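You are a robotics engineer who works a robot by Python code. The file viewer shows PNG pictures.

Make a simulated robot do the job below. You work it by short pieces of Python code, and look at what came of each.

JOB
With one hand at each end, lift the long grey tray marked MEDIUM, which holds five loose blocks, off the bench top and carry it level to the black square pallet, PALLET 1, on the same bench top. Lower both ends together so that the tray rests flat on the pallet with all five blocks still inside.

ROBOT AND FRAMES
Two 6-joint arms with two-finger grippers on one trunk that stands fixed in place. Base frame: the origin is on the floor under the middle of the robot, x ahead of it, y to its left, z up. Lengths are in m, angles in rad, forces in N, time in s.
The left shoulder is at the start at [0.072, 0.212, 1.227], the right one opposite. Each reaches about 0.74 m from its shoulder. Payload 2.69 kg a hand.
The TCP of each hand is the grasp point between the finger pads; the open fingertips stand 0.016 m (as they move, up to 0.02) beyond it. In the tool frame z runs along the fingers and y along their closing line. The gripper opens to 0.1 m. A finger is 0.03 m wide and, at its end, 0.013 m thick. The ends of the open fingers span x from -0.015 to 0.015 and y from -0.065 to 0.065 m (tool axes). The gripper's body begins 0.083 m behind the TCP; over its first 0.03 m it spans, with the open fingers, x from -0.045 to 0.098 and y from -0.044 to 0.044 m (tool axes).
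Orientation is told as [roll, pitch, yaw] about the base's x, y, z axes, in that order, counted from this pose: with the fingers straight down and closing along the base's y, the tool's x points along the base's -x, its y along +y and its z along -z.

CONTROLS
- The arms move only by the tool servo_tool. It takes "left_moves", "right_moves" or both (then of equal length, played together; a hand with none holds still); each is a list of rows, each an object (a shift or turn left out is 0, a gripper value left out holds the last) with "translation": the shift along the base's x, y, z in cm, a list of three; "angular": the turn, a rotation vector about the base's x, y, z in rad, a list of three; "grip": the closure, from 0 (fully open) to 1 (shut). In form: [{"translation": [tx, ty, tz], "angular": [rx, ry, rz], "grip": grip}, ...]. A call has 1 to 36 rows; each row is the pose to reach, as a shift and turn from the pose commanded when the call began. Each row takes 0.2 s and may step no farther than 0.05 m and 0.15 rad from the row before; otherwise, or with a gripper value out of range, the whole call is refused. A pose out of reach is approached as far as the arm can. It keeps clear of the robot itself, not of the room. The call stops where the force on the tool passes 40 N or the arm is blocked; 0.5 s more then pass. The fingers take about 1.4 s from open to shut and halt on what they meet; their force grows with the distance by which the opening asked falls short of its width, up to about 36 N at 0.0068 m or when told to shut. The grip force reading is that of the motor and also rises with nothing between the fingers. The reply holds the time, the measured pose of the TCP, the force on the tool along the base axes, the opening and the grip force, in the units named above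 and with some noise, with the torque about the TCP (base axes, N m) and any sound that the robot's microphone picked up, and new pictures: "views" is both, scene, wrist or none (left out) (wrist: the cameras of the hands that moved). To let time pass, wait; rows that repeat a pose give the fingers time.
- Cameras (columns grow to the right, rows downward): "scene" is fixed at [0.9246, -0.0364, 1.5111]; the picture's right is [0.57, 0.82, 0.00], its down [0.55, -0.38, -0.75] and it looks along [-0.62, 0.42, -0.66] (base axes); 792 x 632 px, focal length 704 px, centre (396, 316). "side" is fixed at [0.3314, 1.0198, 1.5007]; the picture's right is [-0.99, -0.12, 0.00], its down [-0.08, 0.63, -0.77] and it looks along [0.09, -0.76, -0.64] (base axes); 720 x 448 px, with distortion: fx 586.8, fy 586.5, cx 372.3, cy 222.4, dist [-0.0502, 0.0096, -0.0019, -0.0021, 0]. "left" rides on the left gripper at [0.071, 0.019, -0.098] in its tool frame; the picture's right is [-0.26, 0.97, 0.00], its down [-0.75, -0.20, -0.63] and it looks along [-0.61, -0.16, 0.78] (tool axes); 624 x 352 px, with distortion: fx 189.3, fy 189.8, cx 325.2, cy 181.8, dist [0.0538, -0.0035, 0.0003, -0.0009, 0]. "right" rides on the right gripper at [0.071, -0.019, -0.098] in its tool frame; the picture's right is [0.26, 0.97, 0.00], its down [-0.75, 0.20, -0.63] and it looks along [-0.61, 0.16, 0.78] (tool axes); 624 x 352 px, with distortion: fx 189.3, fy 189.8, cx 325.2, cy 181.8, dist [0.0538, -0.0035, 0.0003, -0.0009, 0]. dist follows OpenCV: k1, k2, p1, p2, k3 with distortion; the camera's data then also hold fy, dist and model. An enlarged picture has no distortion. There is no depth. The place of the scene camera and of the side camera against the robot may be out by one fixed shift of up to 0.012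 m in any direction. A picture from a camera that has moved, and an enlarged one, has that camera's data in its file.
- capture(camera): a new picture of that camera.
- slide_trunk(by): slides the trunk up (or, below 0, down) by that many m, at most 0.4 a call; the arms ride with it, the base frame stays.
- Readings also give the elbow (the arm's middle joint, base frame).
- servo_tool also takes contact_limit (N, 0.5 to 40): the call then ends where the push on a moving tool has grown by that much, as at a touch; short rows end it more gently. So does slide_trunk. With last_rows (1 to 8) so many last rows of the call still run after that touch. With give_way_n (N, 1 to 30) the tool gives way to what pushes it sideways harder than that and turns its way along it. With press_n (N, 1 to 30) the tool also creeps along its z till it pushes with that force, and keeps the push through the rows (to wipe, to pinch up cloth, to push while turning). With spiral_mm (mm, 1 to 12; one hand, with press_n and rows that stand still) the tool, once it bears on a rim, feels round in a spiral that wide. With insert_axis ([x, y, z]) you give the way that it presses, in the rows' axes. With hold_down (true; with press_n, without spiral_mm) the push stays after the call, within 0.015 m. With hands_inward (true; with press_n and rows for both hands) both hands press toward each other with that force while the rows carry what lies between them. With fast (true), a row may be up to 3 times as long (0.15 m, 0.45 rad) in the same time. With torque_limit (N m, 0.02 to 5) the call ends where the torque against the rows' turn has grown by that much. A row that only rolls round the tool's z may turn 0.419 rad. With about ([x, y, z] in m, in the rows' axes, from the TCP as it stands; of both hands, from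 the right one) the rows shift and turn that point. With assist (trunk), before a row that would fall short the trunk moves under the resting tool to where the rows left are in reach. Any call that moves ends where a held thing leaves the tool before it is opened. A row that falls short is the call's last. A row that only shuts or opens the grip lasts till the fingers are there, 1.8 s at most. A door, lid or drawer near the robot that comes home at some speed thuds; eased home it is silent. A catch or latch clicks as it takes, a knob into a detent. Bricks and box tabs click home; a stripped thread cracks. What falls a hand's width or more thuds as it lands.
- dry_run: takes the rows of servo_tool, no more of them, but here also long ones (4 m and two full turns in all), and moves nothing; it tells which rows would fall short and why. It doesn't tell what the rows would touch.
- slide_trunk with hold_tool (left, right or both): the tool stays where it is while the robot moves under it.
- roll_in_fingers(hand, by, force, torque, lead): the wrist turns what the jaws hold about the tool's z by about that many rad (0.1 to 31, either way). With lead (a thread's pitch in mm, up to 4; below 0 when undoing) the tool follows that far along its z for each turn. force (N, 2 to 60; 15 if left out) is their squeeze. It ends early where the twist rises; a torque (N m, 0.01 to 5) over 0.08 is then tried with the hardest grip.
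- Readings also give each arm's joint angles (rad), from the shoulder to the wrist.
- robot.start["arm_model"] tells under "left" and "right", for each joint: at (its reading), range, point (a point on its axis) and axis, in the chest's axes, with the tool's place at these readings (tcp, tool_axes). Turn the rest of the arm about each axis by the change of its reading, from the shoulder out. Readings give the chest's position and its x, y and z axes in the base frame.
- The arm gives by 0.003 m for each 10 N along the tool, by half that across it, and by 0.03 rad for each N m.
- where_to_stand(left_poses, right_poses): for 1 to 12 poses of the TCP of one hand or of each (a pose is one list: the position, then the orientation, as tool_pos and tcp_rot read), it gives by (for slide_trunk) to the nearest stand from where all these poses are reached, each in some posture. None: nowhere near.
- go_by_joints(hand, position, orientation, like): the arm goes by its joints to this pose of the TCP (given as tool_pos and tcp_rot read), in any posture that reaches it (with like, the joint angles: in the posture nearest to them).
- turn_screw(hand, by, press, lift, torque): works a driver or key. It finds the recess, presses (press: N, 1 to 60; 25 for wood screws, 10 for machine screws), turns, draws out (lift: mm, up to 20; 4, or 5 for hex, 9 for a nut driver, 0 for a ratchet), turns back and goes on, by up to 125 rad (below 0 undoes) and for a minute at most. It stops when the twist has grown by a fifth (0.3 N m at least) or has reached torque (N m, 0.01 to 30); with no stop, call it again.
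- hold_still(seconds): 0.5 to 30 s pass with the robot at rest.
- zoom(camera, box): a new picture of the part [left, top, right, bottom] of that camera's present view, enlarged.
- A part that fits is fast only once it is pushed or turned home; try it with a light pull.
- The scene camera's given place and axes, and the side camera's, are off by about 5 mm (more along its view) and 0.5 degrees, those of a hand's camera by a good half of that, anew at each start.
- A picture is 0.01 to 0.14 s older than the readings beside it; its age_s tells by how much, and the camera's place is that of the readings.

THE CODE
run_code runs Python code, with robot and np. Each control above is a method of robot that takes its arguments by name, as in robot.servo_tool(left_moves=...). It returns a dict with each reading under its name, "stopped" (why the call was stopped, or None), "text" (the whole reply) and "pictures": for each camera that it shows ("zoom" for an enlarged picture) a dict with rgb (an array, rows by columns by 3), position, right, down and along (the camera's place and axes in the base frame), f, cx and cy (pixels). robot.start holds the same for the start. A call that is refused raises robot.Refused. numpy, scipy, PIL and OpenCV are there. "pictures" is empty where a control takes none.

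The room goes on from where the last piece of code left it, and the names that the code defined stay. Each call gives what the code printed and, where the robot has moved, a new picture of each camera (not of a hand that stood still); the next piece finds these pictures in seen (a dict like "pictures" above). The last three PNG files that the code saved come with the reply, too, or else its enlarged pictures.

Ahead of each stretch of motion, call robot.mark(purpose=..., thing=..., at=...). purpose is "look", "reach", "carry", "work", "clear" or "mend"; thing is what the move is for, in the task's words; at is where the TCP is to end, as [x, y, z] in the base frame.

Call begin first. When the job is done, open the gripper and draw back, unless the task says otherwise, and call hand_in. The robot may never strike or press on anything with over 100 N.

Request:
begin()

```text
The code runs in /workdir/runs/start0.
time: 0.0
left_tool_pos: [0.2575, 0.2794, 1.151]
left_tcp_rot: [-0.002, 0.0, -0.002]
left_ft_force: [-0.7, 0.6, -0.8]
left_moment: [0.01, -0.01, -0.02]
left_finger_gap: 0.1
left_gripper_force: 0.1
left_joint angles: [0.131, 2.257, 0.0, 2.258, -0.934, 1.262, -2.562]
left_elbow: [0.0843, 0.4344, 1.4108]
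right_tool_pos: [0.5252, 0.0578, 1.0928]
right_tcp_rot: [0.0, 0.001, 0.001]
right_ft_force: [0.1, -0.3, 0.3]
right_moment: [0.02, 0.0, -0.02]
right_finger_gap: 0.1001
right_gripper_force: 0.1
right_joint angles: [1.508, -0.093, 0.0, 0.628, -2.861, 2.011, -2.615]
right_elbow: [0.3565, -0.098, 1.2233]
trunk travel left (down, up): [-0.785, 0.155]
chest position: [-0.0005, 0.0006, 1.227]
chest axes: [[1.0, 0.0004, -0.0001], [-0.0004, 1.0, -0.0002], [0.0001, 0.0002, 1.0]]
at 0 s; pictures: scene, right, left, side
```

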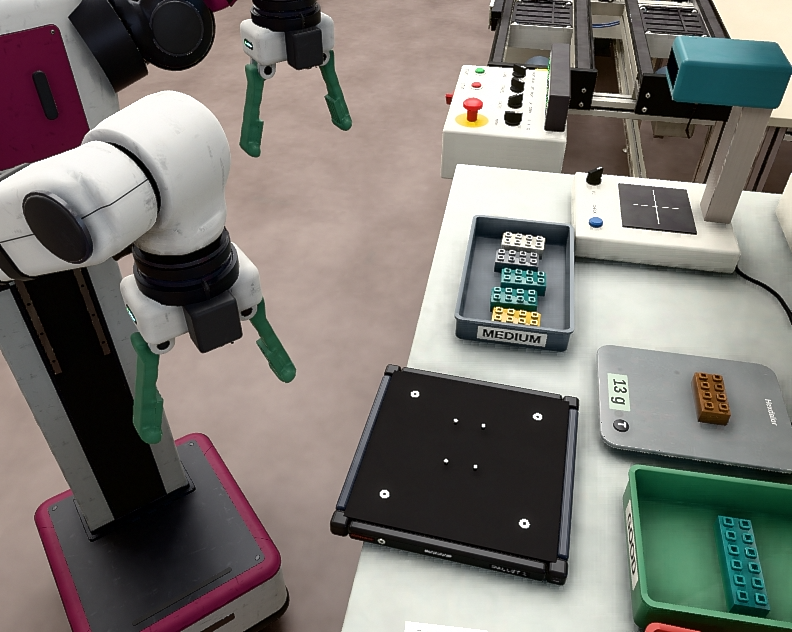

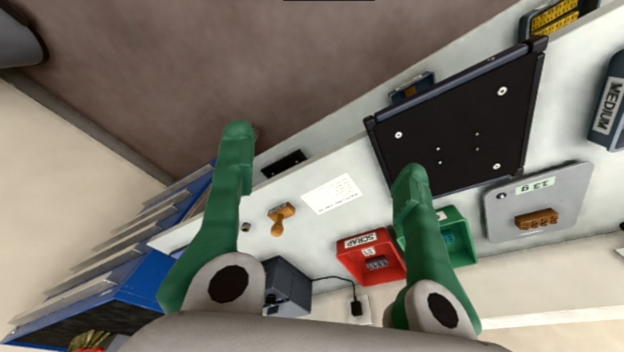

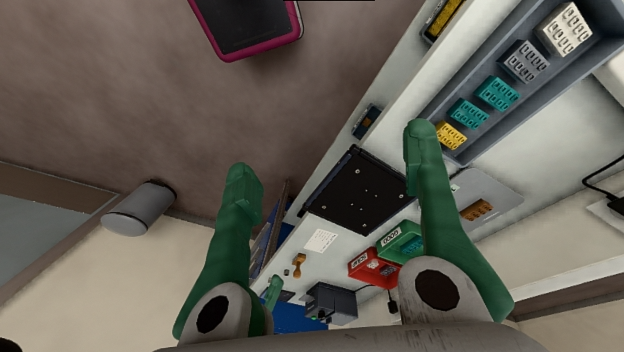

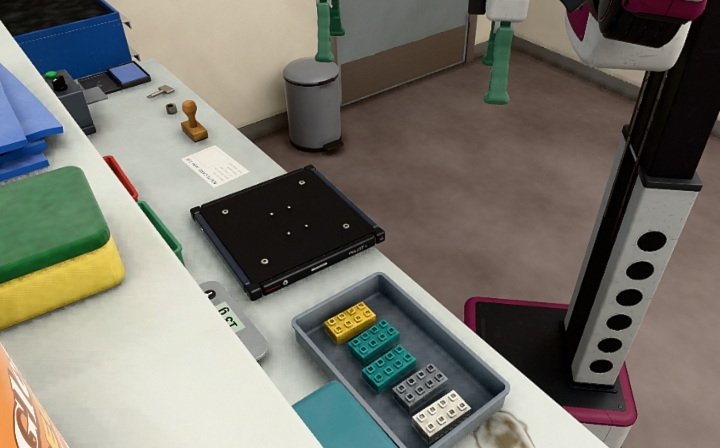

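```python
print(robot.start.keys())
for k,p in robot.start['pictures'].items():
    print(k,{a:(b if a!='rgb' else b.shape) for a,b in p.items()})
print(robot.start['arm_model'])
z1=robot.zoom(camera='scene',box=[430,190,610,370])
z2=robot.zoom(camera='scene',box=[320,340,600,600])
z3=robot.zoom(camera='side',box=[270,250,530,448])
```

```text
dict_keys(['stopped', 'text', 'time', 'left_tool_pos', 'left_tcp_rot', 'left_ft_force', 'left_moment', 'left_finger_gap', 'left_gripper_force', 'left_joint angles', 'left_elbow', 'right_tool_pos', 'right_tcp_rot', 'right_ft_force', 'right_moment', 'right_finger_gap', 'right_gripper_force', 'right_joint angles', 'right_elbow', 'trunk travel left (down, up)', 'chest position', 'chest axes', 'pictures', 'arm_model'])
scene {'position': array([ 0.9246, -0.0364,  1.5111]), 'right': array([0.5657, 0.8246, 0.    ]), 'down': array([ 0.5471, -0.3753, -0.7483]), 'along': array([-0.617 ,  0.4233, -0.6634]), 'f': 703.7, 'cx': 396.0, 'cy': 316.0, 'age_s': 0.041, 'rgb': (632, 792, 3)}
right {'position': array([0.4547, 0.0376, 1.1913]), 'right': array([-2.580e-01,  9.661e-01, -6.000e-04]), 'down': array([0.7509, 0.201 , 0.6292]), 'along': array([ 0.6079,  0.1618, -0.7773]), 'f': 189.3, 'cx': 325.2, 'cy': 181.8, 'fy': 189.8, 'dist': array([ 0.0538, -0.0035,  0.0003, -0.0009,  0.    ]), 'model': 'radial', 'age_s': 0.045, 'rgb': (352, 624, 3)}
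left {'position': array([0.1875, 0.2973, 1.2469]), 'right': array([ 0.2566,  0.9665, -0.0025]), 'down': array([ 0.7506, -0.1977,  0.6305]), 'along': array([ 0.6088, -0.1637, -0.7762]), 'f': 189.3, 'cx': 325.2, 'cy': 181.8, 'fy': 189.8, 'dist': array([ 0.0538, -0.0035,  0.0003, -0.0009,  0.    ]), 'model': 'radial', 'age_s': 0.046, 'rgb': (352, 624, 3)}
side {'position': array([0.3314, 1.0198, 1.5007]), 'right': array([-0.9926, -0.1218,  0.    ]), 'down': array([-0.0777,  0.6334, -0.7699]), 'along': array([ 0.0938, -0.7641, -0.6382]), 'f': 586.8, 'cx': 372.3, 'cy': 222.4, 'fy': 586.5, 'dist': array([-0.0502,  0.0096, -0.0019, -0.0021,  0.    ]), 'model': 'radial', 'age_s': 0.055, 'rgb': (448, 720, 3)}
{'left': {'at': [0.13073, 2.25654, 0.0, 2.25846, -0.93427, 1.26135, -2.56232], 'range': [[-1.15192, 2.96706], [-0.40143, 2.56563], [0.0, 0.0], [0.03491, 2.51327], [-2.86234, 2.86234], [-2.00713, 2.00713], [-3.00197, 3.00197]], 'point': [[0.0698, 0.1478, 0.0001], [0.0723, 0.212, 0.0003], [0.0681, 0.2788, 0.0546], [0.0855, 0.4338, 0.185], [0.1618, 0.4103, 0.1777], [0.2582, 0.2792, 0.1291], [0.2583, 0.2792, 0.0741]], 'axis': [[0.0, -0.9553, -0.2957], [0.9915, -0.0385, 0.1246], [0.0, 0.0, 0.0], [0.1209, 0.631, -0.7663], [-0.7973, 0.5216, 0.3037], [0.5474, 0.8369, -0.0002], [-0.0006, 0.0007, 1.0]], 'slides': [False, False, False, False, False, False, False], 'tcp': [0.2584, 0.2791, -0.0759], 'tool_axes': [[-1.0, -0.0002, -0.0006], [-0.0002, 1.0, -0.0007], [0.0006, -0.0007, -1.0]]}, 'right': {'at': [1.50884, -0.09285, 0.0, 0.62797, -2.86007, 2.00992, -2.61398], 'range': [[-1.15192, 2.96706], [-0.40143, 2.56563], [0.0, 0.0], [0.03491, 2.51327], [-2.86234, 2.86234], [-2.00713, 2.00713], [-3.00197, 3.00197]], 'point': [[0.0698, -0.1482, 0.0], [0.0888, -0.2072, 0.017], [0.1683, -0.1771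, 0.0026], [0.3557, -0.0988, -0.0049], [0.4282, -0.0654, 0.0031], [0.5247, 0.0567, 0.0711], [0.5247, 0.0567, 0.0161]], 'axis': [[0.0, -0.9554, 0.2954], [-0.0619, -0.2948, -0.9536], [0.0, 0.0, 0.0], [0.382, -0.8896, 0.2502], [0.7825, 0.4554, 0.4246], [-0.5036, 0.8639, 0.0014], [-0.0012, 0.0009, -1.0]], 'slides': [False, False, False, False, False, False, False], 'tcp': [0.5245, 0.0568, -0.1339], 'tool_axes': [[-1.0, -0.0001, 0.0012], [-0.0001, 1.0, 0.0009], [-0.0012, 0.0009, -1.0]]}}
at 0 s; pictures: 002_zoom.png, 003_zoom.png, 004_zoom.png
```

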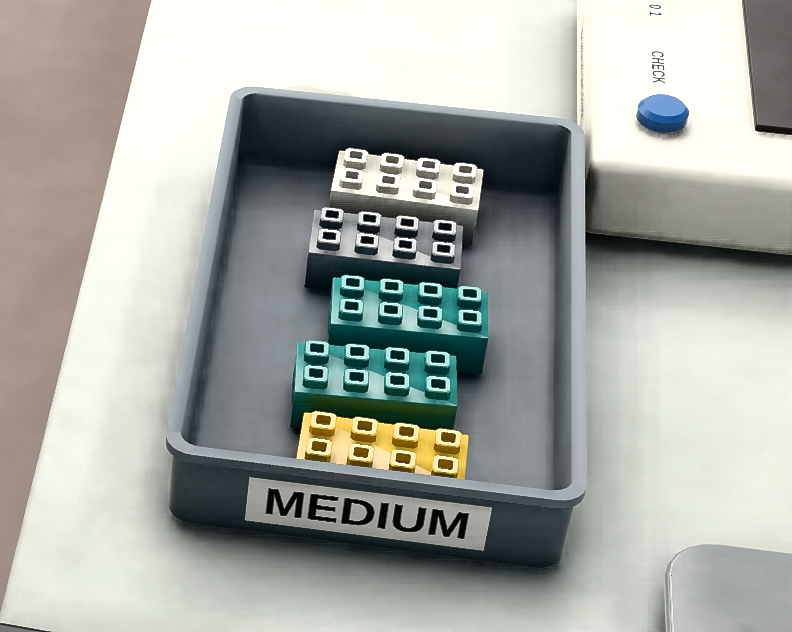

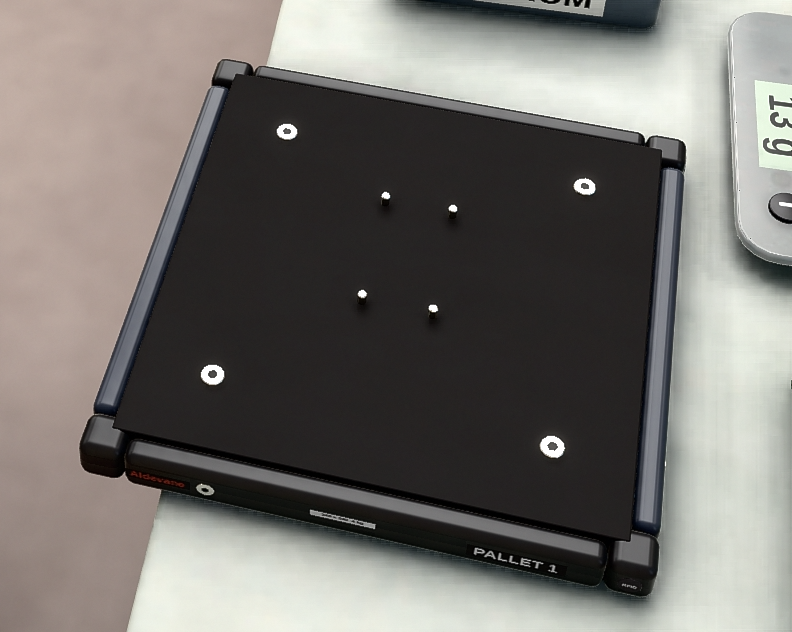

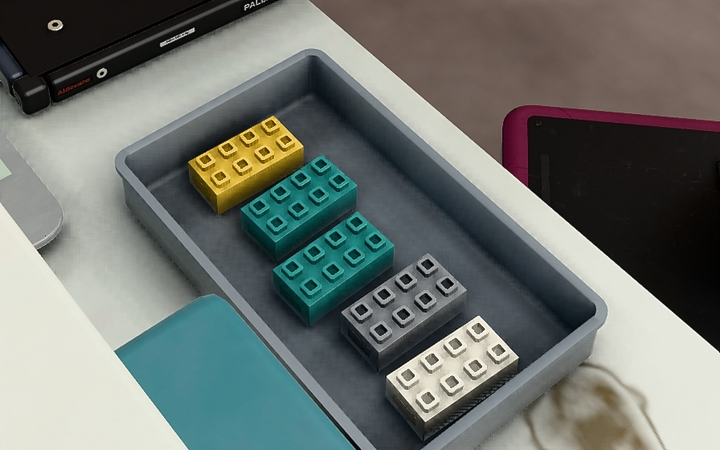

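```python
import cv2
from PIL import Image
P=robot.start['pictures']
def ray(p,u,v):
    fy=p.get('fy',p['f'])
    if 'dist' in p and p['dist'] is not None:
        K=np.array([[p['f'],0,p['cx']],[0,fy,p['cy']],[0,0,1.]])
        x,y=cv2.undistortPoints(np.array([[[u,v]]],float),K,np.array(p['dist'],float))[0,0]
    else:
        x,y=(u-p['cx'])/p['f'],(v-p['cy'])/fy
    d=np.array(p['along'])+x*np.array(p['right'])+y*np.array(p['down'])
    return np.array(p['position']),d/np.linalg.norm(d)
def tri(*obs):
    A=np.zeros((3,3));b=np.zeros(3);R=[]
    for p,u,v in obs:
        o,d=ray(p,u,v);M=np.eye(3)-np.outer(d,d);A+=M;b+=M@o;R.append((o,M))
    X=np.linalg.solve(A,b)
    return X.round(4),[round(float(np.linalg.norm(M@(X-o))),4) for o,M in R]
def onz(p,u,v,z):
    o,d=ray(p,u,v);return (o+d*(z-o[2])/d[2]).round(4)
def proj(p,X):
    X=np.array(X,float)-p['position'];x=X@p['right'];y=X@p['down'];z=X@p['along']
    x/=z;y/=z
    if 'dist' in p and p['dist'] is not None:
        k1,k2,p1,p2,k3=p['dist'];r=x*x+y*y;c=1+k1*r+k2*r*r+k3*r**3
        x,y=x*c+2*p1*x*y+p2*(r+2*x*x),y*c+p1*(r+2*y*y)+2*p2*x*y
    return np.array([p['cx']+p['f']*x,p['cy']+p.get('fy',p['f'])*y])
Z1,Z2,Z3=[z['pictures']['zoom'] for z in (z1,z2,z3)]
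for Z in (Z1,Z2,Z3): print({a:b for a,b in Z.items() if a!='rgb'})
z4=robot.zoom(camera='side',box=[180,155,400,310]);Z4=z4['pictures']['zoom']
z5=robot.zoom(camera='side',box=[255,195,325,245]);Z5=z5['pictures']['zoom']
z6=robot.zoom(camera='scene',box=[425,405,505,485]);Z6=z6['pictures']['zoom']
```

```text
{'position': array([ 0.9246, -0.0364,  1.5111]), 'right': array([0.5657, 0.8246, 0.    ]), 'down': array([ 0.5471, -0.3753, -0.7483]), 'along': array([-0.617 ,  0.4233, -0.6634]), 'f': 2470.6, 'cx': -39.4, 'cy': 442.4, 'age_s': 0.041}
{'position': array([ 0.9246, -0.0364,  1.5111]), 'right': array([0.5657, 0.8246, 0.    ]), 'down': array([ 0.5471, -0.3753, -0.7483]), 'along': array([-0.617 ,  0.4233, -0.6634]), 'f': 1710.4, 'cx': 240.4, 'cy': -58.3, 'age_s': 0.041}
{'position': array([0.3314, 1.0198, 1.5007]), 'right': array([-0.9926, -0.1218,  0.    ]), 'down': array([-0.0777,  0.6334, -0.7699]), 'along': array([ 0.0938, -0.7641, -0.6382]), 'f': 1310.8, 'cx': 296.1, 'cy': -61.7, 'age_s': 0.055}
at 0 s; pictures: 005_zoom.png, 006_zoom.png, 007_zoom.png
```

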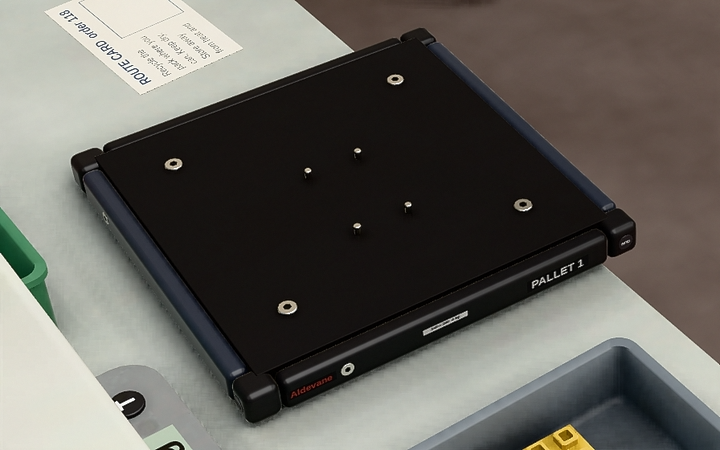

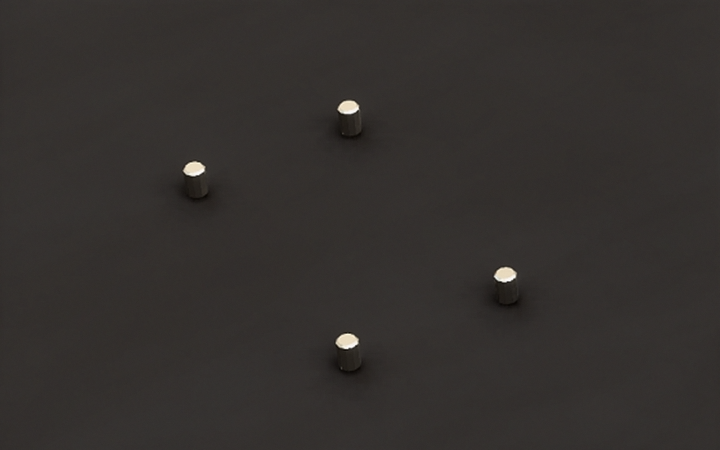

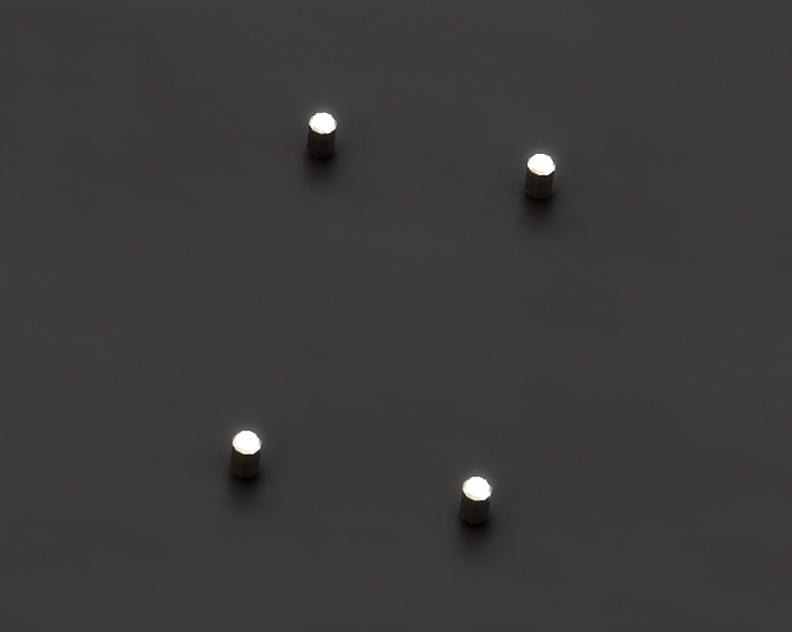

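```python
rings=[tri((Z2,*a),(Z4,*b)) for a,b in [((287,131),(523,205)),((585,186),(287,307)),((212,374),(395,79)),((552,447),(173,163))]]
pins=[tri((Z6,*a),(Z5,*b)) for a,b in [((322,122),(505,274)),((541,164),(347,341)),((246,442),(348,107)),((477,488),(194,168))]]
pinb=[tri((Z6,*a),(Z5,*b)) for a,b in [((321,148),(507,297)),((538,189),(349,364)),((245,467),(350,130)),((475,513),(197,191))]]
for r in rings+pins+pinb: print(r)
print('tray')
for a,b in [((171,447),(312,51)),((579,494),(120,158)),((236,92),(603,313))]:
    print(tri((Z1,*a),(Z3,*b)))
z7=robot.zoom(camera='scene',box=[445,285,590,365]);Z7=z7['pictures']['zoom']
z8=robot.zoom(camera='scene',box=[460,190,600,270]);Z8=z8['pictures']['zoom']
z9=robot.zoom(camera='left',box=[400,0,624,180]);Z9=z9['pictures']['zoom']
```

```text
(array([0.4665, 0.3012, 0.8857]), [0.0044, 0.0044])
(array([0.5764, 0.3973, 0.8857]), [0.0035, 0.0035])
(array([0.5633, 0.1925, 0.8872]), [0.0041, 0.0041])
(array([0.6731, 0.2885, 0.8873]), [0.0033, 0.0033])
(array([0.5295, 0.313 , 0.8903]), [0.004, 0.004])
(array([0.5536, 0.3341, 0.8902]), [0.0038, 0.0038])
(array([0.5686, 0.2692, 0.8908]), [0.0039, 0.0039])
(array([0.5926, 0.2903, 0.8909]), [0.0038, 0.0038])
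(array([0.5297, 0.313 , 0.8848]), [0.0041, 0.0041])
(array([0.5537, 0.3341, 0.8847]), [0.0038, 0.0038])
(array([0.5688, 0.2693, 0.8853]), [0.0039, 0.0039])
(array([0.5927, 0.2903, 0.8854]), [0.0038, 0.0038])
tray
(array([0.3983, 0.4161, 0.8998]), [0.0037, 0.0037])
(array([0.5028, 0.521 , 0.9007]), [0.0048, 0.0048])
(array([0.2216, 0.5917, 0.8955]), [0.0041, 0.0041])
at 0 s; pictures: 008_zoom.png, 009_zoom.png, 010_zoom.png
```

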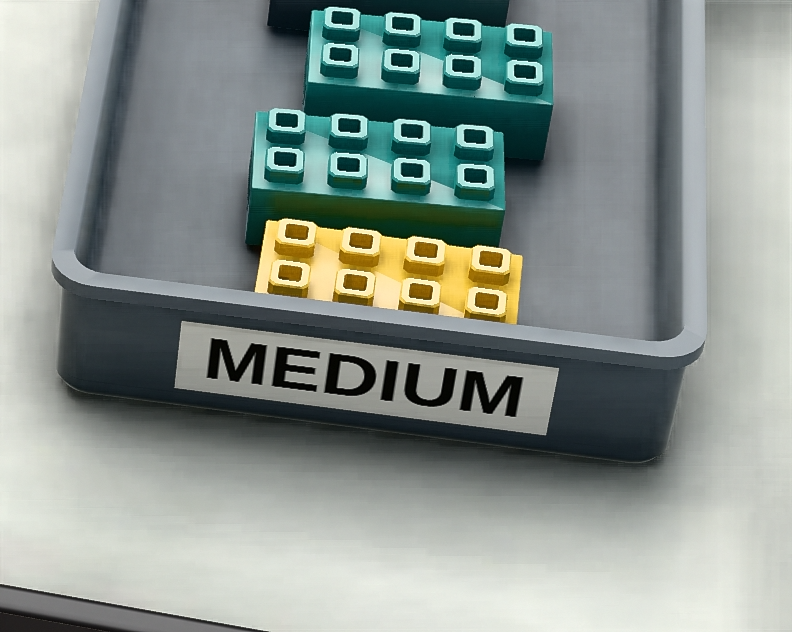

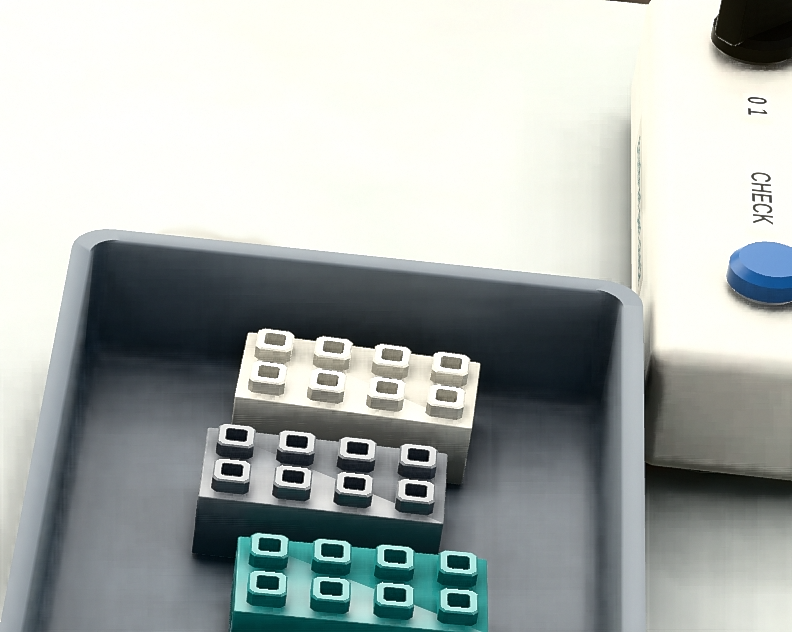

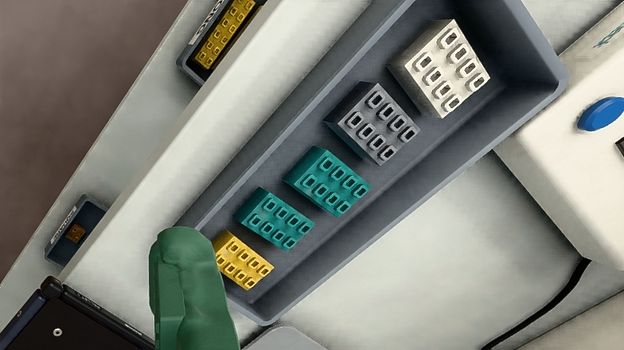

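```python
z10=robot.zoom(camera='right',box=[360,20,624,210]);Z10=z10['pictures']['zoom']
z11=robot.zoom(camera='left',box=[290,135,430,240]);Z11=z11['pictures']['zoom']
z12=robot.zoom(camera='scene',box=[520,10,792,290]);Z12=z12['pictures']['zoom']
```

```text
at 0 s; pictures: 011_zoom.png, 012_zoom.png, 013_zoom.png
```

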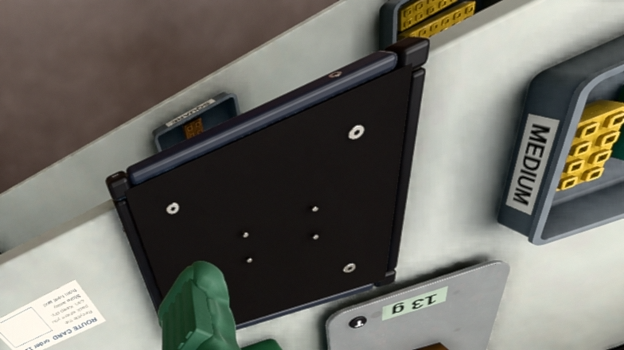

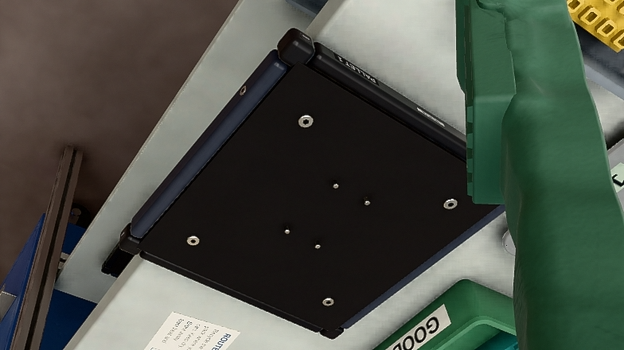

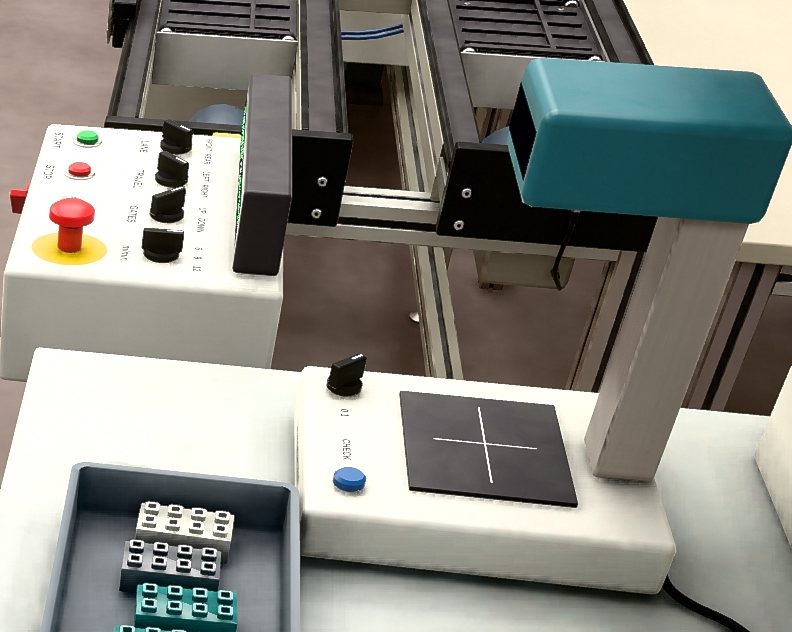

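```python
z13=robot.zoom(camera='scene',box=[110,280,320,460]);Z13=z13['pictures']['zoom']
z14=robot.zoom(camera='scene',box=[210,20,390,170]);Z14=z14['pictures']['zoom']
z15=robot.zoom(camera='side',box=[300,0,540,130]);Z15=z15['pictures']['zoom']
```

```text
at 0 s; pictures: 014_zoom.png, 015_zoom.png, 016_zoom.png
```

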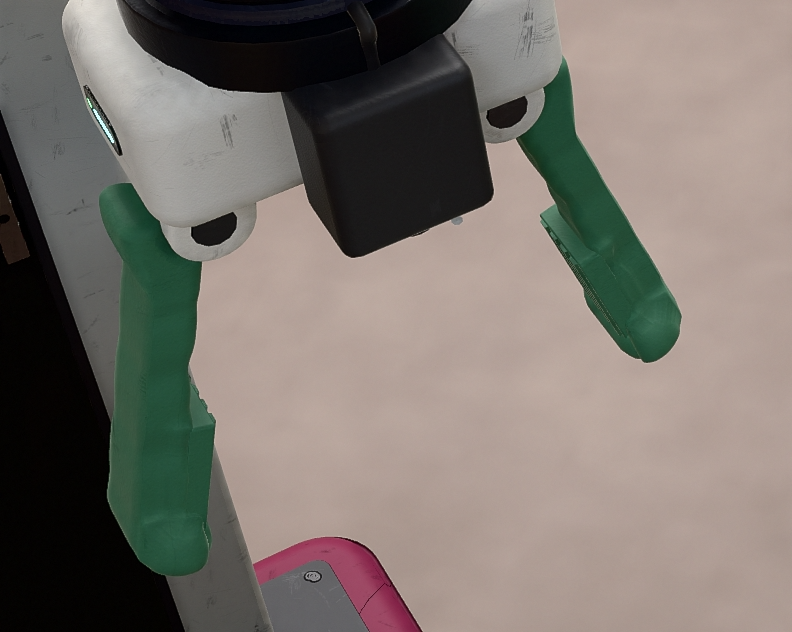

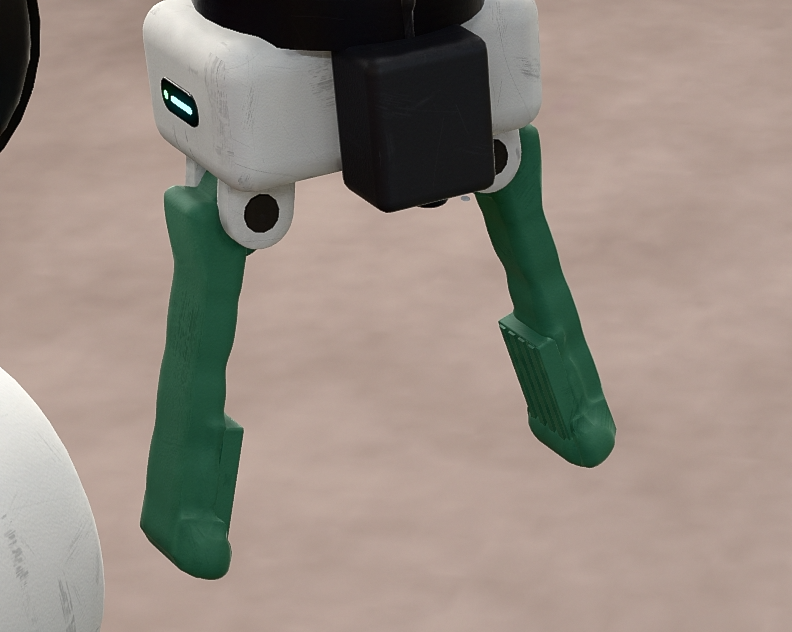

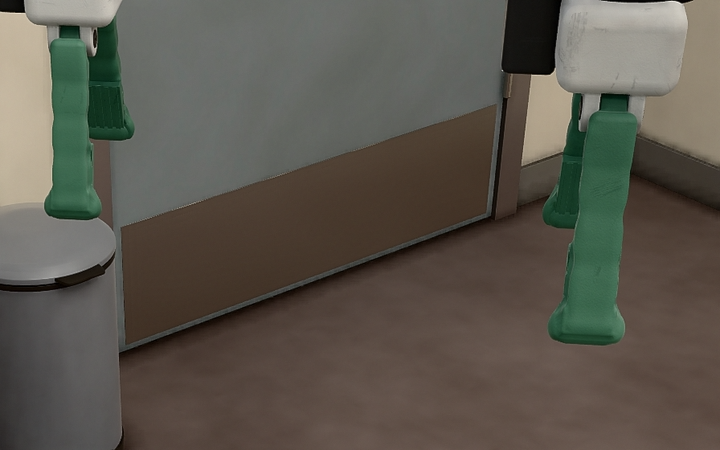

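```python
Z16=robot.zoom(camera='left',box=[490,0,624,90])['pictures']['zoom']
Z17=robot.zoom(camera='side',box=[385,355,520,448])['pictures']['zoom']
Z18=robot.zoom(camera='side',box=[285,265,425,355])['pictures']['zoom']
```

```text
at 0 s; pictures: 017_zoom.png, 018_zoom.png, 019_zoom.png
```

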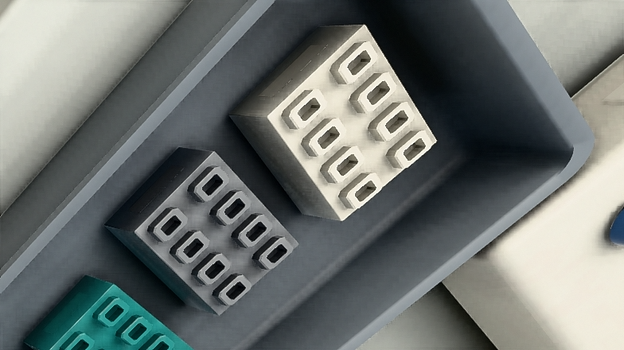

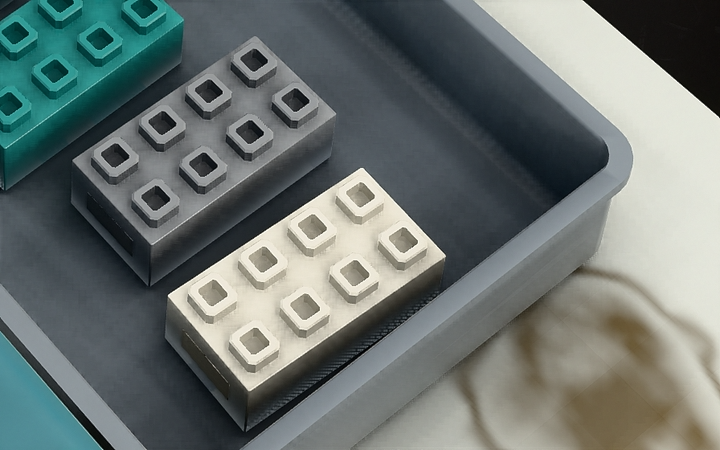

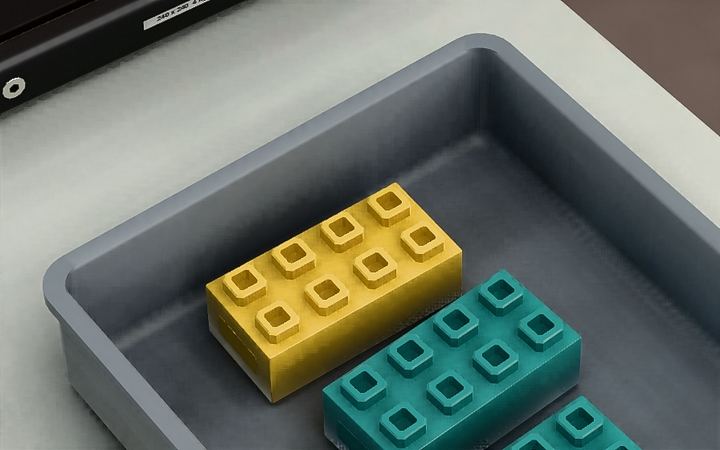

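```python
from scipy.optimize import least_squares
from scipy.spatial.transform import Rotation as Ro
for Z in (Z1,Z2,Z6,Z7,Z8,Z12,Z13,Z14,P['scene']): Z['cam']='scene'
for Z in (Z3,Z4,Z5,Z15,Z17,Z18,P['side']): Z['cam']='side'
for Z in (Z9,Z11,Z16,P['left']): Z['cam']='left'
for Z in (Z10,P['right']): Z['cam']='right'
OBS={
'r0':[(Z2,287,131),(Z4,523,205),(Z10,356,132),(Z11,306,121)],
'r1':[(Z2,585,186),(Z4,287,307),(Z10,349,268),(Z11,450,204)],
'r2':[(Z2,212,374),(Z4,395,79),(Z10,173,208),(Z11,193,241)],
'r3':[(Z2,552,447),(Z4,173,163),(Z11,328,301)],
'p0':[(Z6,322,122),(Z5,505,274),(Z10,315,209),(Z11,336,186)],
'p1':[(Z6,541,164),(Z5,347,341),(Z10,316,237),(Z11,367,203)],
'p2':[(Z6,246,442),(Z5,348,107),(Z10,246,235),(Z11,287,232)],
'p3':[(Z6,477,488),(Z5,194,168),(Z10,250,260),(Z11,318,247)],
'w0':[(Z8,275,340),(Z17,403,241),(Z16,357,63)],
'w1':[(Z8,451,364),(Z17,254,342),(Z16,413,150)],
'w2':[(Z8,267,375),(Z17,360,195),(Z16,307,107)],
'w3':[(Z8,445,399),(Z17,212,294),(Z16,364,191)],
'g0':[(Z8,236,435),(Z17,295,101),(Z16,211,184)],
'g1':[(Z8,418,457),(Z17,155,198),(Z16,275,253)],
'g2':[(Z8,231,471),(Z17,254,62),(Z16,170,224)],
'g3':[(Z8,415,491),(Z17,114,157),(Z16,235,289)],
'y0':[(Z7,297,232),(Z18,422,237)],
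'y1':[(Z7,491,257),(Z18,277,318)],
'y2':[(Z7,290,273),(Z18,388,202)],
'y3':[(Z7,486,299),(Z18,243,281)],
}
CAMS=['scene','side','left','right']
def corr(p,c):
    # c: dict cam->(6), in camera's own axes ; 'shift' common for fixed cams
    R=np.array([p['right'],p['down'],p['along']]).T
    v=c[p['cam']];R2=R@Ro.from_rotvec(v[3:]).as_matrix()
    q=dict(p);q['position']=p['position']+R@v[:3]+(c['shift'] if p['cam'] in('scene','side') else 0)
    q['right'],q['down'],q['along']=R2.T;return q
def unpack(x):
    c={k:x[6*i:6*i+6] for i,k in enumerate(CAMS)};c['shift']=x[24:27];return c,x[27:].reshape(-1,3)
def BA(OBS,KNOWN=[]):
    names=list(OBS)
    X0=np.array([tri(*OBS[n])[0] for n in names])
    def res(x):
        c,X=unpack(x);r=[]
        for n,Xi in zip(names,X):
            for p,u,v in OBS[n]: r+=list((proj(corr(p,c),Xi)-[u,v])/1.0)
        for p,u,v,Xk,s in KNOWN: r+=list((proj(corr(p,c),Xk)-[u,v])/s)
        for k in CAMS:
            s=1 if k in('scene','side') else .6
            r+=list(c[k][:3]/(np.array([.003,.003,.005])*s))+list(c[k][3:]/(.006*s))
        r+=list(c['shift']/.006)
        for grp in ('r','p','wgy'):
            zz=np.array([Xi[2] for n,Xi in zip(names,X) if n[0] in grp]);r+=list((zz-zz.mean())/.0003)
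        return np.array(r)
    s=least_squares(res,np.r_[np.zeros(27),X0.ravel()],x_scale=.005)
    c,X=unpack(s.x);cov=np.linalg.inv(s.jac.T@s.jac)
    print('cost',s.cost,len(s.fun));sd=np.sqrt(np.diag(cov))[27:].reshape(-1,3)
    for k in c: print(k,c[k].round(4))
    for n,Xi,e in zip(names,X,sd): print(n,Xi.round(4),e.round(4))
    return c,dict(zip(names,X))
C,XX=BA(OBS)
for h,Zs in (('right',(Z13,Z15)),('left',(Z14,Z15))):
    t=np.array(robot.start[h+'_tool_pos'])
    for Z in Zs:
        print(h,Z['cam'],[proj(corr(Z,C),t+[0,s*.0565,-.016]).round() for s in(-1,1)],[proj(Z,t+[0,s*.0565,-.016]).round() for s in(-1,1)])
```

```text
cost 17.103176923387256 173
scene [-0.0008  0.0002 -0.0022  0.0119  0.0006 -0.0044]
side [ 0.0007  0.0015  0.0024 -0.0001 -0.0044 -0.0027]
left [ 0.0012  0.0011 -0.0001 -0.0012  0.0003  0.0033]
right [-0.0004 -0.001  -0.0013  0.002   0.0002 -0.0017]
shift [-0.0025 -0.0033 -0.0055]
r0 [0.4623 0.3037 0.8858] [0.0019 0.0017 0.0024]
r1 [0.5708 0.4005 0.8858] [0.0021 0.0019 0.0024]
r2 [0.5591 0.1951 0.8858] [0.002  0.0016 0.0024]
r3 [0.6678 0.2918 0.8857] [0.0023 0.0018 0.0024]
p0 [0.5248 0.3159 0.8901] [0.002  0.0017 0.0024]
p1 [0.5485 0.3372 0.89  ] [0.002  0.0018 0.0024]
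p2 [0.564  0.2721 0.89  ] [0.002  0.0017 0.0024]
p3 [0.5877 0.2934 0.89  ] [0.0021 0.0017 0.0024]
w0 [0.2736 0.6157 0.8899] [0.0019 0.0025 0.0024]
w1 [0.3089 0.6481 0.8899] [0.0019 0.0026 0.0024]
w2 [0.2841 0.6038 0.8896] [0.0019 0.0024 0.0024]
w3 [0.3196 0.6362 0.8896] [0.0019 0.0025 0.0024]
g0 [0.3016 0.5776 0.8899] [0.0019 0.0023 0.0024]
g1 [0.3355 0.6113 0.8898] [0.0019 0.0024 0.0024]
g2 [0.3127 0.5665 0.8896] [0.0019 0.0023 0.0024]
g3 [0.3465 0.6004 0.8897] [0.0019 0.0024 0.0024]
y0 [0.403  0.486  0.8898] [0.0019 0.0021 0.0024]
y1 [0.4373 0.5192 0.8899] [0.0019 0.0022 0.0024]
y2 [0.414  0.4744 0.8898] [0.0019 0.002  0.0024]
y3 [0.4484 0.5075 0.8899] [0.0019 0.0021 0.0024]
right scene [array([171., 550.]), array([628., 344.])] [array([157., 541.]), array([612., 333.])]
right side [array([106., 140.]), array([ 71., 219.])] [array([104., 151.]), array([ 69., 230.])]
left scene [array([192., 569.]), array([565., 459.])] [array([171., 552.]), array([546., 439.])]
left side [array([576., 230.]), array([584., 344.])] [array([571., 242.]), array([580., 356.])]
at 0 s; pictures: none, as the robot has not moved
```

```python
c_=lambda p:corr(p,C)
# outer edge of rim's top face: (picture,u,v,edge)  edge: N near(label) F far R robot side B back side
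E=[(Z7,90,285,'N'),(Z7,660,358,'N'),(Z18,80,247,'N'),(Z18,440,47,'N'),
   (Z8,130,231,'F'),(Z8,600,279,'F'),(Z17,600,197,'F'),(Z17,290,434,'F'),(Z16,520,28,'F'),(Z16,575,103,'F'),
   (Z7,58,230,'R'),(Z7,90,0,'R'),(Z8,68,260,'R'),(Z18,520,58,'R'),(Z18,700,235,'R'),(Z17,480,5,'R'),(Z17,615,127,'R'),
   (Z7,706,320,'B'),(Z7,704,10,'B'),(Z8,645,400,'B'),(Z18,60,318,'B'),(Z18,160,430,'B'),(Z16,560,188,'B'),(Z16,400,315,'B')]
def rr(x):
    cx,cy,a,L,W,z=x;u=np.array([np.cos(a),np.sin(a)]);w=np.array([-np.sin(a),np.cos(a)]);r=[]
    for p,uu,vv,e in E:
        o,d=ray(c_(p),uu,vv);q=(o+d*(z-o[2])/d[2])[:2]-[cx,cy]
        r.append({'N':q@u-L/2,'F':-q@u-L/2,'B':q@w-W/2,'R':-q@w-W/2}[e])
    return np.array(r)*1000
s=least_squares(rr,[.36,.56,-.8,.25,.15,.9],x_scale=.01);print(s.x.round(4),s.fun.round(1))
TR=s.x
U=np.array([np.cos(TR[2]),np.sin(TR[2]),0]);Wv=np.array([-np.sin(TR[2]),np.cos(TR[2]),0]);TC=np.array([TR[0],TR[1],0])
loc=lambda X:np.array([(X-TC)@U,(X-TC)@Wv,X[2]]).round(4)
print('inner rim',loc(onz(c_(Z7),300,296,TR[5])),loc(onz(c_(Z17),450,292,TR[5])))
for k in('w0','w1','y2','y3'):print(k,loc(XX[k]))
# pallet plate corners
for uv in[(235,74),(662,149),(113,427),(630,541)]: print('plate',onz(c_(Z2),*uv,.8845))
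# bench marks
print('bench corner z?',[onz(c_(Z12),35,348,z) for z in(.85,.86)])
# draw
def draw(p,pts,name,lines=[]):
    im=p['rgb'].copy();q=c_(p)
    for X in pts:
        u,v=proj(q,X);cv2.circle(im,(int(round(u)),int(round(v))),2,(255,0,0),-1)
    for a,b in lines:
        cv2.line(im,tuple(int(round(t)) for t in proj(q,a)),tuple(int(round(t)) for t in proj(q,b)),(255,0,0),1)
    Image.fromarray(im).save(name)
T=lambda a,b,z:TC+a*U+b*Wv+[0,0,z]
ln=[(T(s*(TR[3]/2-.004),-.04,z),T(s*(TR[3]/2-.004),.04,z)) for s in(-1,1) for z in(.85,.855,.86,.865)]
draw(Z7,[],'a.png',ln);draw(Z17,[],'b.png',ln);draw(Z10,[],'c.png',ln)
```

```text
[ 0.3589  0.5588 -0.7813  0.2545  0.1551  0.9029] [-0.1  1.  -0.7 -0.2  0.6  0.6 -0.1 -1.1 -0.5  0.5  0.4  3.2  0.7 -0.8
 -4.9  1.   0.4 -0.8 -0.5  0.1  0.  -0.4  1.   0.7]
inner rim [ 0.1219 -0.0184  0.9029] [-0.123  -0.0118  0.9029]
w0 [-0.1007 -0.0197  0.8899]
w1 [-0.0984  0.0281  0.8899]
y2 [ 0.0985 -0.0212  0.8898]
y3 [0.0996 0.0266 0.8899]
plate [0.4141 0.3055 0.8845]
plate [0.5735 0.4493 0.8845]
plate [0.557  0.1468 0.8845]
plate [0.7166 0.2893 0.8845]
bench corner z? [array([-0.0023,  0.7327,  0.85  ]), array([0.0118, 0.7209, 0.86  ])]
at 0 s; pictures: a.png, b.png, c.png
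```

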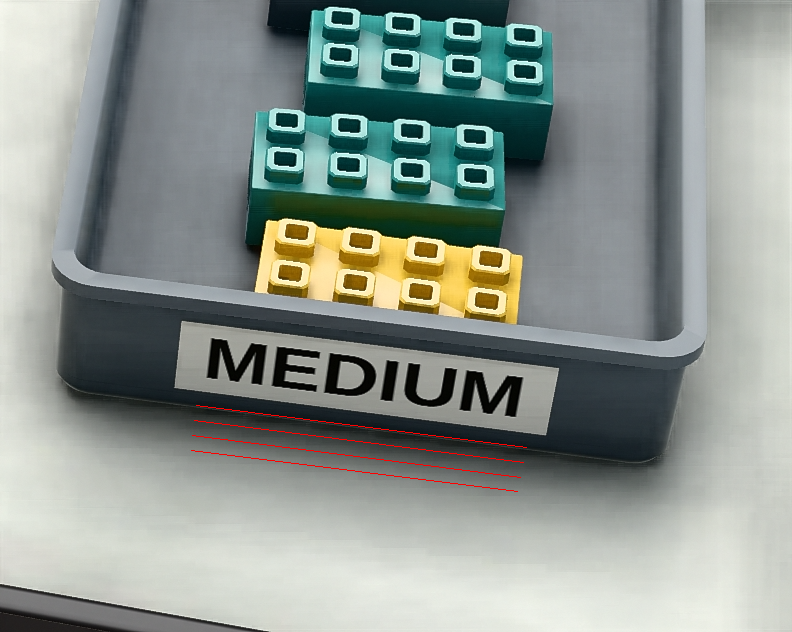

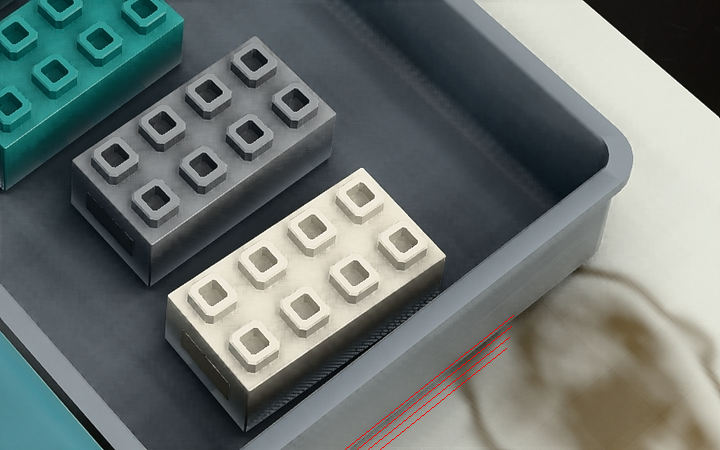

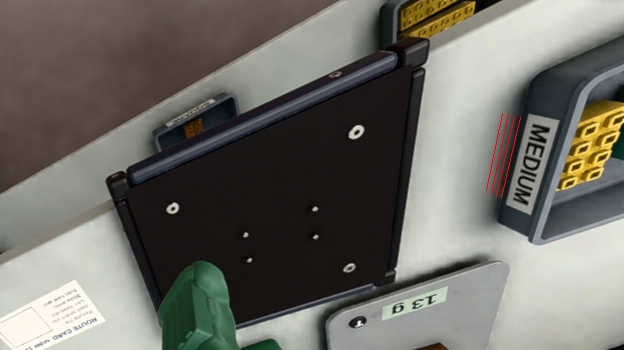

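```python
AM=robot.start['arm_model'];JI=[0,1,3,4,5,6]
def rotm(a,t):
    K=np.array([[0,-a[2],a[1]],[a[2],0,-a[0]],[-a[1],a[0],0]]);return np.eye(3)+np.sin(t)*K+(1-np.cos(t))*K@K
MD={h:dict(at=np.array(AM[h]['at']),pt=np.array(AM[h]['point']),ax=np.array([np.array(a)/(np.linalg.norm(a) or 1) for a in AM[h]['axis']]),rg=np.array(AM[h]['range'])[JI],tcp=np.array(AM[h]['tcp']),R=np.array(AM[h]['tool_axes']).T) for h in AM}
def fk(h,q,cz=1.227,full=False):
    m=MD[h];R=np.eye(3);t=np.array([0,0,cz]);pts=[];axs=[]
    for qi,j in zip(q,JI):
        pts.append(R@m['pt'][j]+t);axs.append(R@m['ax'][j])
        Rj=rotm(m['ax'][j],qi-m['at'][j]);t=t+R@(m['pt'][j]-Rj@m['pt'][j]);R=R@Rj
    if full:return R@m['tcp']+t,R@m['R'],np.array(pts),np.array(axs)
    return R@m['tcp']+t,R@m['R']
def ik(h,p,R,cz=None,q0=None,marg=0.03,n=8,seed=0,all_=False):
    m=MD[h];lo=m['rg'][:,0]+marg;hi=m['rg'][:,1]-marg;rs=np.random.RandomState(seed);out=[]
    free=cz is None
    def f(x):
        a,b=fk(h,x[:6],x[6] if free else cz);return np.r_[a-p,.2*Ro.from_matrix(b@R.T).as_rotvec()]
    def J(x):
        a,b,pts,axs=fk(h,x[:6],x[6] if free else cz,True);j=np.vstack([np.cross(axs,a-pts).T,.2*axs.T])
        return np.c_[j,[0,0,1,0,0,0]] if free else j
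    for i in range(n):
        x0=np.clip(q0,lo+1e-4,hi-1e-4) if(q0 is not None and i==0) else rs.uniform(lo,hi)
        s=least_squares(f,np.r_[x0,1.1] if free else x0,J,bounds=(np.r_[lo,.6],np.r_[hi,1.38]) if free else(lo,hi),max_nfev=60)
        out.append((np.linalg.norm(s.fun),s.x))
        if out[-1][0]<1e-4 and not all_:break
    out.sort(key=lambda o:o[0]);return out if all_ else out[0]
R0=np.diag([-1.,1,-1])
rpy=lambda R:Ro.from_matrix(R@R0.T).as_euler('xyz')
fromrpy=lambda e:Ro.from_euler('xyz',e).as_matrix()@R0
def axes(psi):return np.array([np.cos(psi),np.sin(psi),0]),np.array([-np.sin(psi),np.cos(psi),0])
def gR(psi,tilt,sg):
    u,w=axes(psi);z=np.sin(tilt)*w+np.array([0,0,-np.cos(tilt)]);y=sg*u;return np.array([np.cross(y,z),y,z]).T
import time;t0=time.time()
for tilt in(30,45,60,70):
    for wo in(0,-.04,-.06):
        p=T(.1245,wo,.908)
        print(tilt,wo,[round(ik('right',p,gR(TR[2],np.radians(tilt),sg),marg=0.0)[0],4) for sg in(-1,1)])
print(time.time()-t0)
for tilt,wo in((0,0),(45,-.05),(70,-.06)):
    r=robot.where_to_stand(right_poses=[list(T(.1245,wo,.908))+list(rpy(gR(TR[2],np.radians(tilt),-1)))]);print(r['text'])
print('edge',loc(onz(c_(Z12),35,348,.863)),loc(onz(c_(Z1),150,0,.863)),loc(onz(c_(Z1),2,615,.863)),loc(onz(c_(Z2),128,630,.863)),loc(onz(c_(Z17),720,120,.863)))
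print('pallet',[loc(onz(c_(Z2),*uv,.882)) for uv in[(216,58),(687,139),(78,445),(660,570)]])
PC=np.mean([XX[f'p{i}'] for i in range(4)],0);print('pins',PC,loc(PC),'rings',loc(np.mean([XX[f'r{i}'] for i in range(4)],0)))
print('scale',[loc(onz(c_(P['scene']),*uv,.878)) for uv in[(598,346),(600,445)]])
print('fixture',loc(onz(c_(Z1),587,232,.863)),loc(onz(c_(Z12),660,596,.863)))
```

```text
30 0 [np.float64(0.1387), np.float64(0.1563)]
30 -0.04 [np.float64(0.1146), np.float64(0.1282)]
30 -0.06 [np.float64(0.1146), np.float64(0.1146)]
45 0 [np.float64(0.1157), np.float64(0.1363)]
45 -0.04 [np.float64(0.0924), np.float64(0.1077)]
45 -0.06 [np.float64(0.0831), np.float64(0.0938)]
60 0 [np.float64(0.0977), np.float64(0.0912)]
60 -0.04 [np.float64(0.0754), np.float64(0.0611)]
60 -0.06 [np.float64(0.0681), np.float64(0.0466)]
70 0 [np.float64(0.0886), np.float64(0.0818)]
70 -0.04 [np.float64(0.0672), np.float64(0.051)]
70 -0.06 [np.float64(0.0613), np.float64(0.0714)]
3.6229240894317627
by: None
by: None
by: None
edge [-0.3551 -0.129   0.863 ] [-0.2606 -0.1296  0.863 ] [ 0.1838 -0.1288  0.863 ] [ 0.5054 -0.1299  0.863 ] [-0.1161 -0.1278  0.863 ]
pallet [array([ 0.2054, -0.1532,  0.882 ]), array([0.2181, 0.0859, 0.882 ]), array([ 0.4402, -0.1659,  0.882 ]), array([0.4526, 0.0726, 0.882 ])]
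pins [0.55624763 0.30463015 0.89000803] [ 0.3191 -0.0415  0.89  ] rings [ 0.3301 -0.0402  0.8858]
scale [array([0.1181, 0.1112, 0.878 ]), array([0.2842, 0.1082, 0.878 ])]
fixture [-0.1003  0.0851  0.863 ] [-0.0982  0.3205  0.863 ]
at 0 s; pictures: scene, side
```

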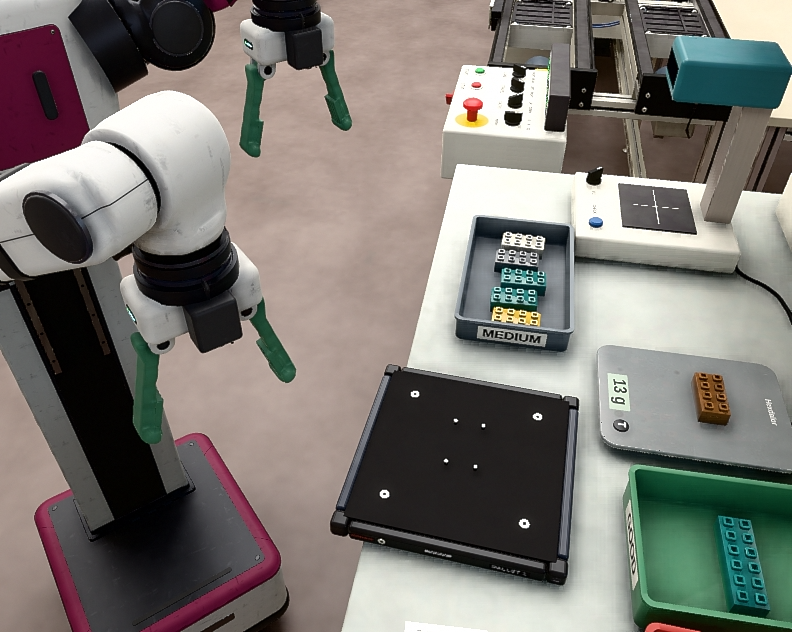

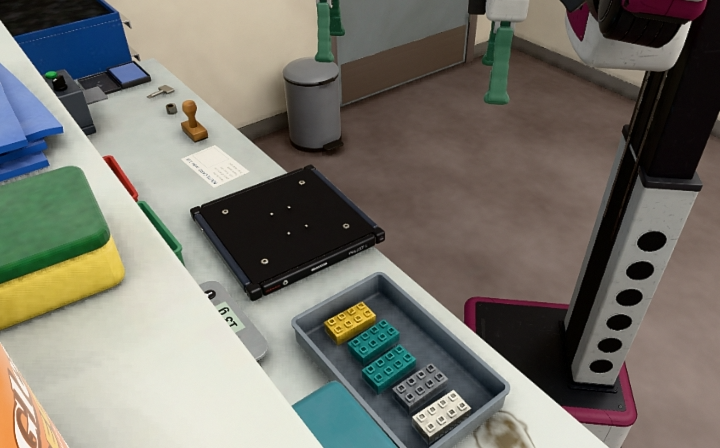

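```python
# wrist workspace of right arm: max horizontal reach by azimuth & height relative to the chest
m=MD['right']
def wrist(h,q3): return fk(h,list(q3)+[0,0,0],0,True)[2][4]
print([fk('right',[1.5,-.09,.63,a,b,0],0,True)[2][4].round(3) for a in(-2.8,-1.5,0,1.5) for b in (0,)])
from scipy.optimize import minimize
def posreach(p):
    best=None;rs=np.random.RandomState(0)
    for i in range(10):
        s=least_squares(lambda x:fk('right',x[:6],x[6])[0]-p,np.r_[rs.uniform(m['rg'][:,0],m['rg'][:,1]),1.],bounds=(np.r_[m['rg'][:,0],.5],np.r_[m['rg'][:,1],1.38]))
        if best is None or s.cost<best.cost:best=s
    return np.linalg.norm(best.fun).round(4),best.x.round(2),fk('right',best.x[:6],best.x[6])[1][:,2].round(2)
for wo in(0,-.04,-.075):print(wo,posreach(T(.1245,wo,.9)))
```

```text
[array([0.525, 0.054, 0.071]), array([0.529, 0.003, 0.118]), array([ 0.576, -0.046,  0.082]), array([ 0.584, -0.001,  0.019])]
0 (np.float64(0.0656), array([ 2.27, -0.4 ,  0.16, -2.43,  0.39,  0.16,  0.7 ]), array([0.53, 0.85, 0.01]))
-0.04 (np.float64(0.0306), array([ 2.31, -0.4 ,  0.15, -2.41,  0.41, -0.84,  0.69]), array([0.51, 0.86, 0.01]))
-0.075 (np.float64(0.0003), array([ 2.35, -0.4 ,  0.15, -2.38,  0.42, -0.14,  0.68]), array([0.49, 0.87, 0.01]))
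at 0 s; pictures: none, as the robot has not moved
```

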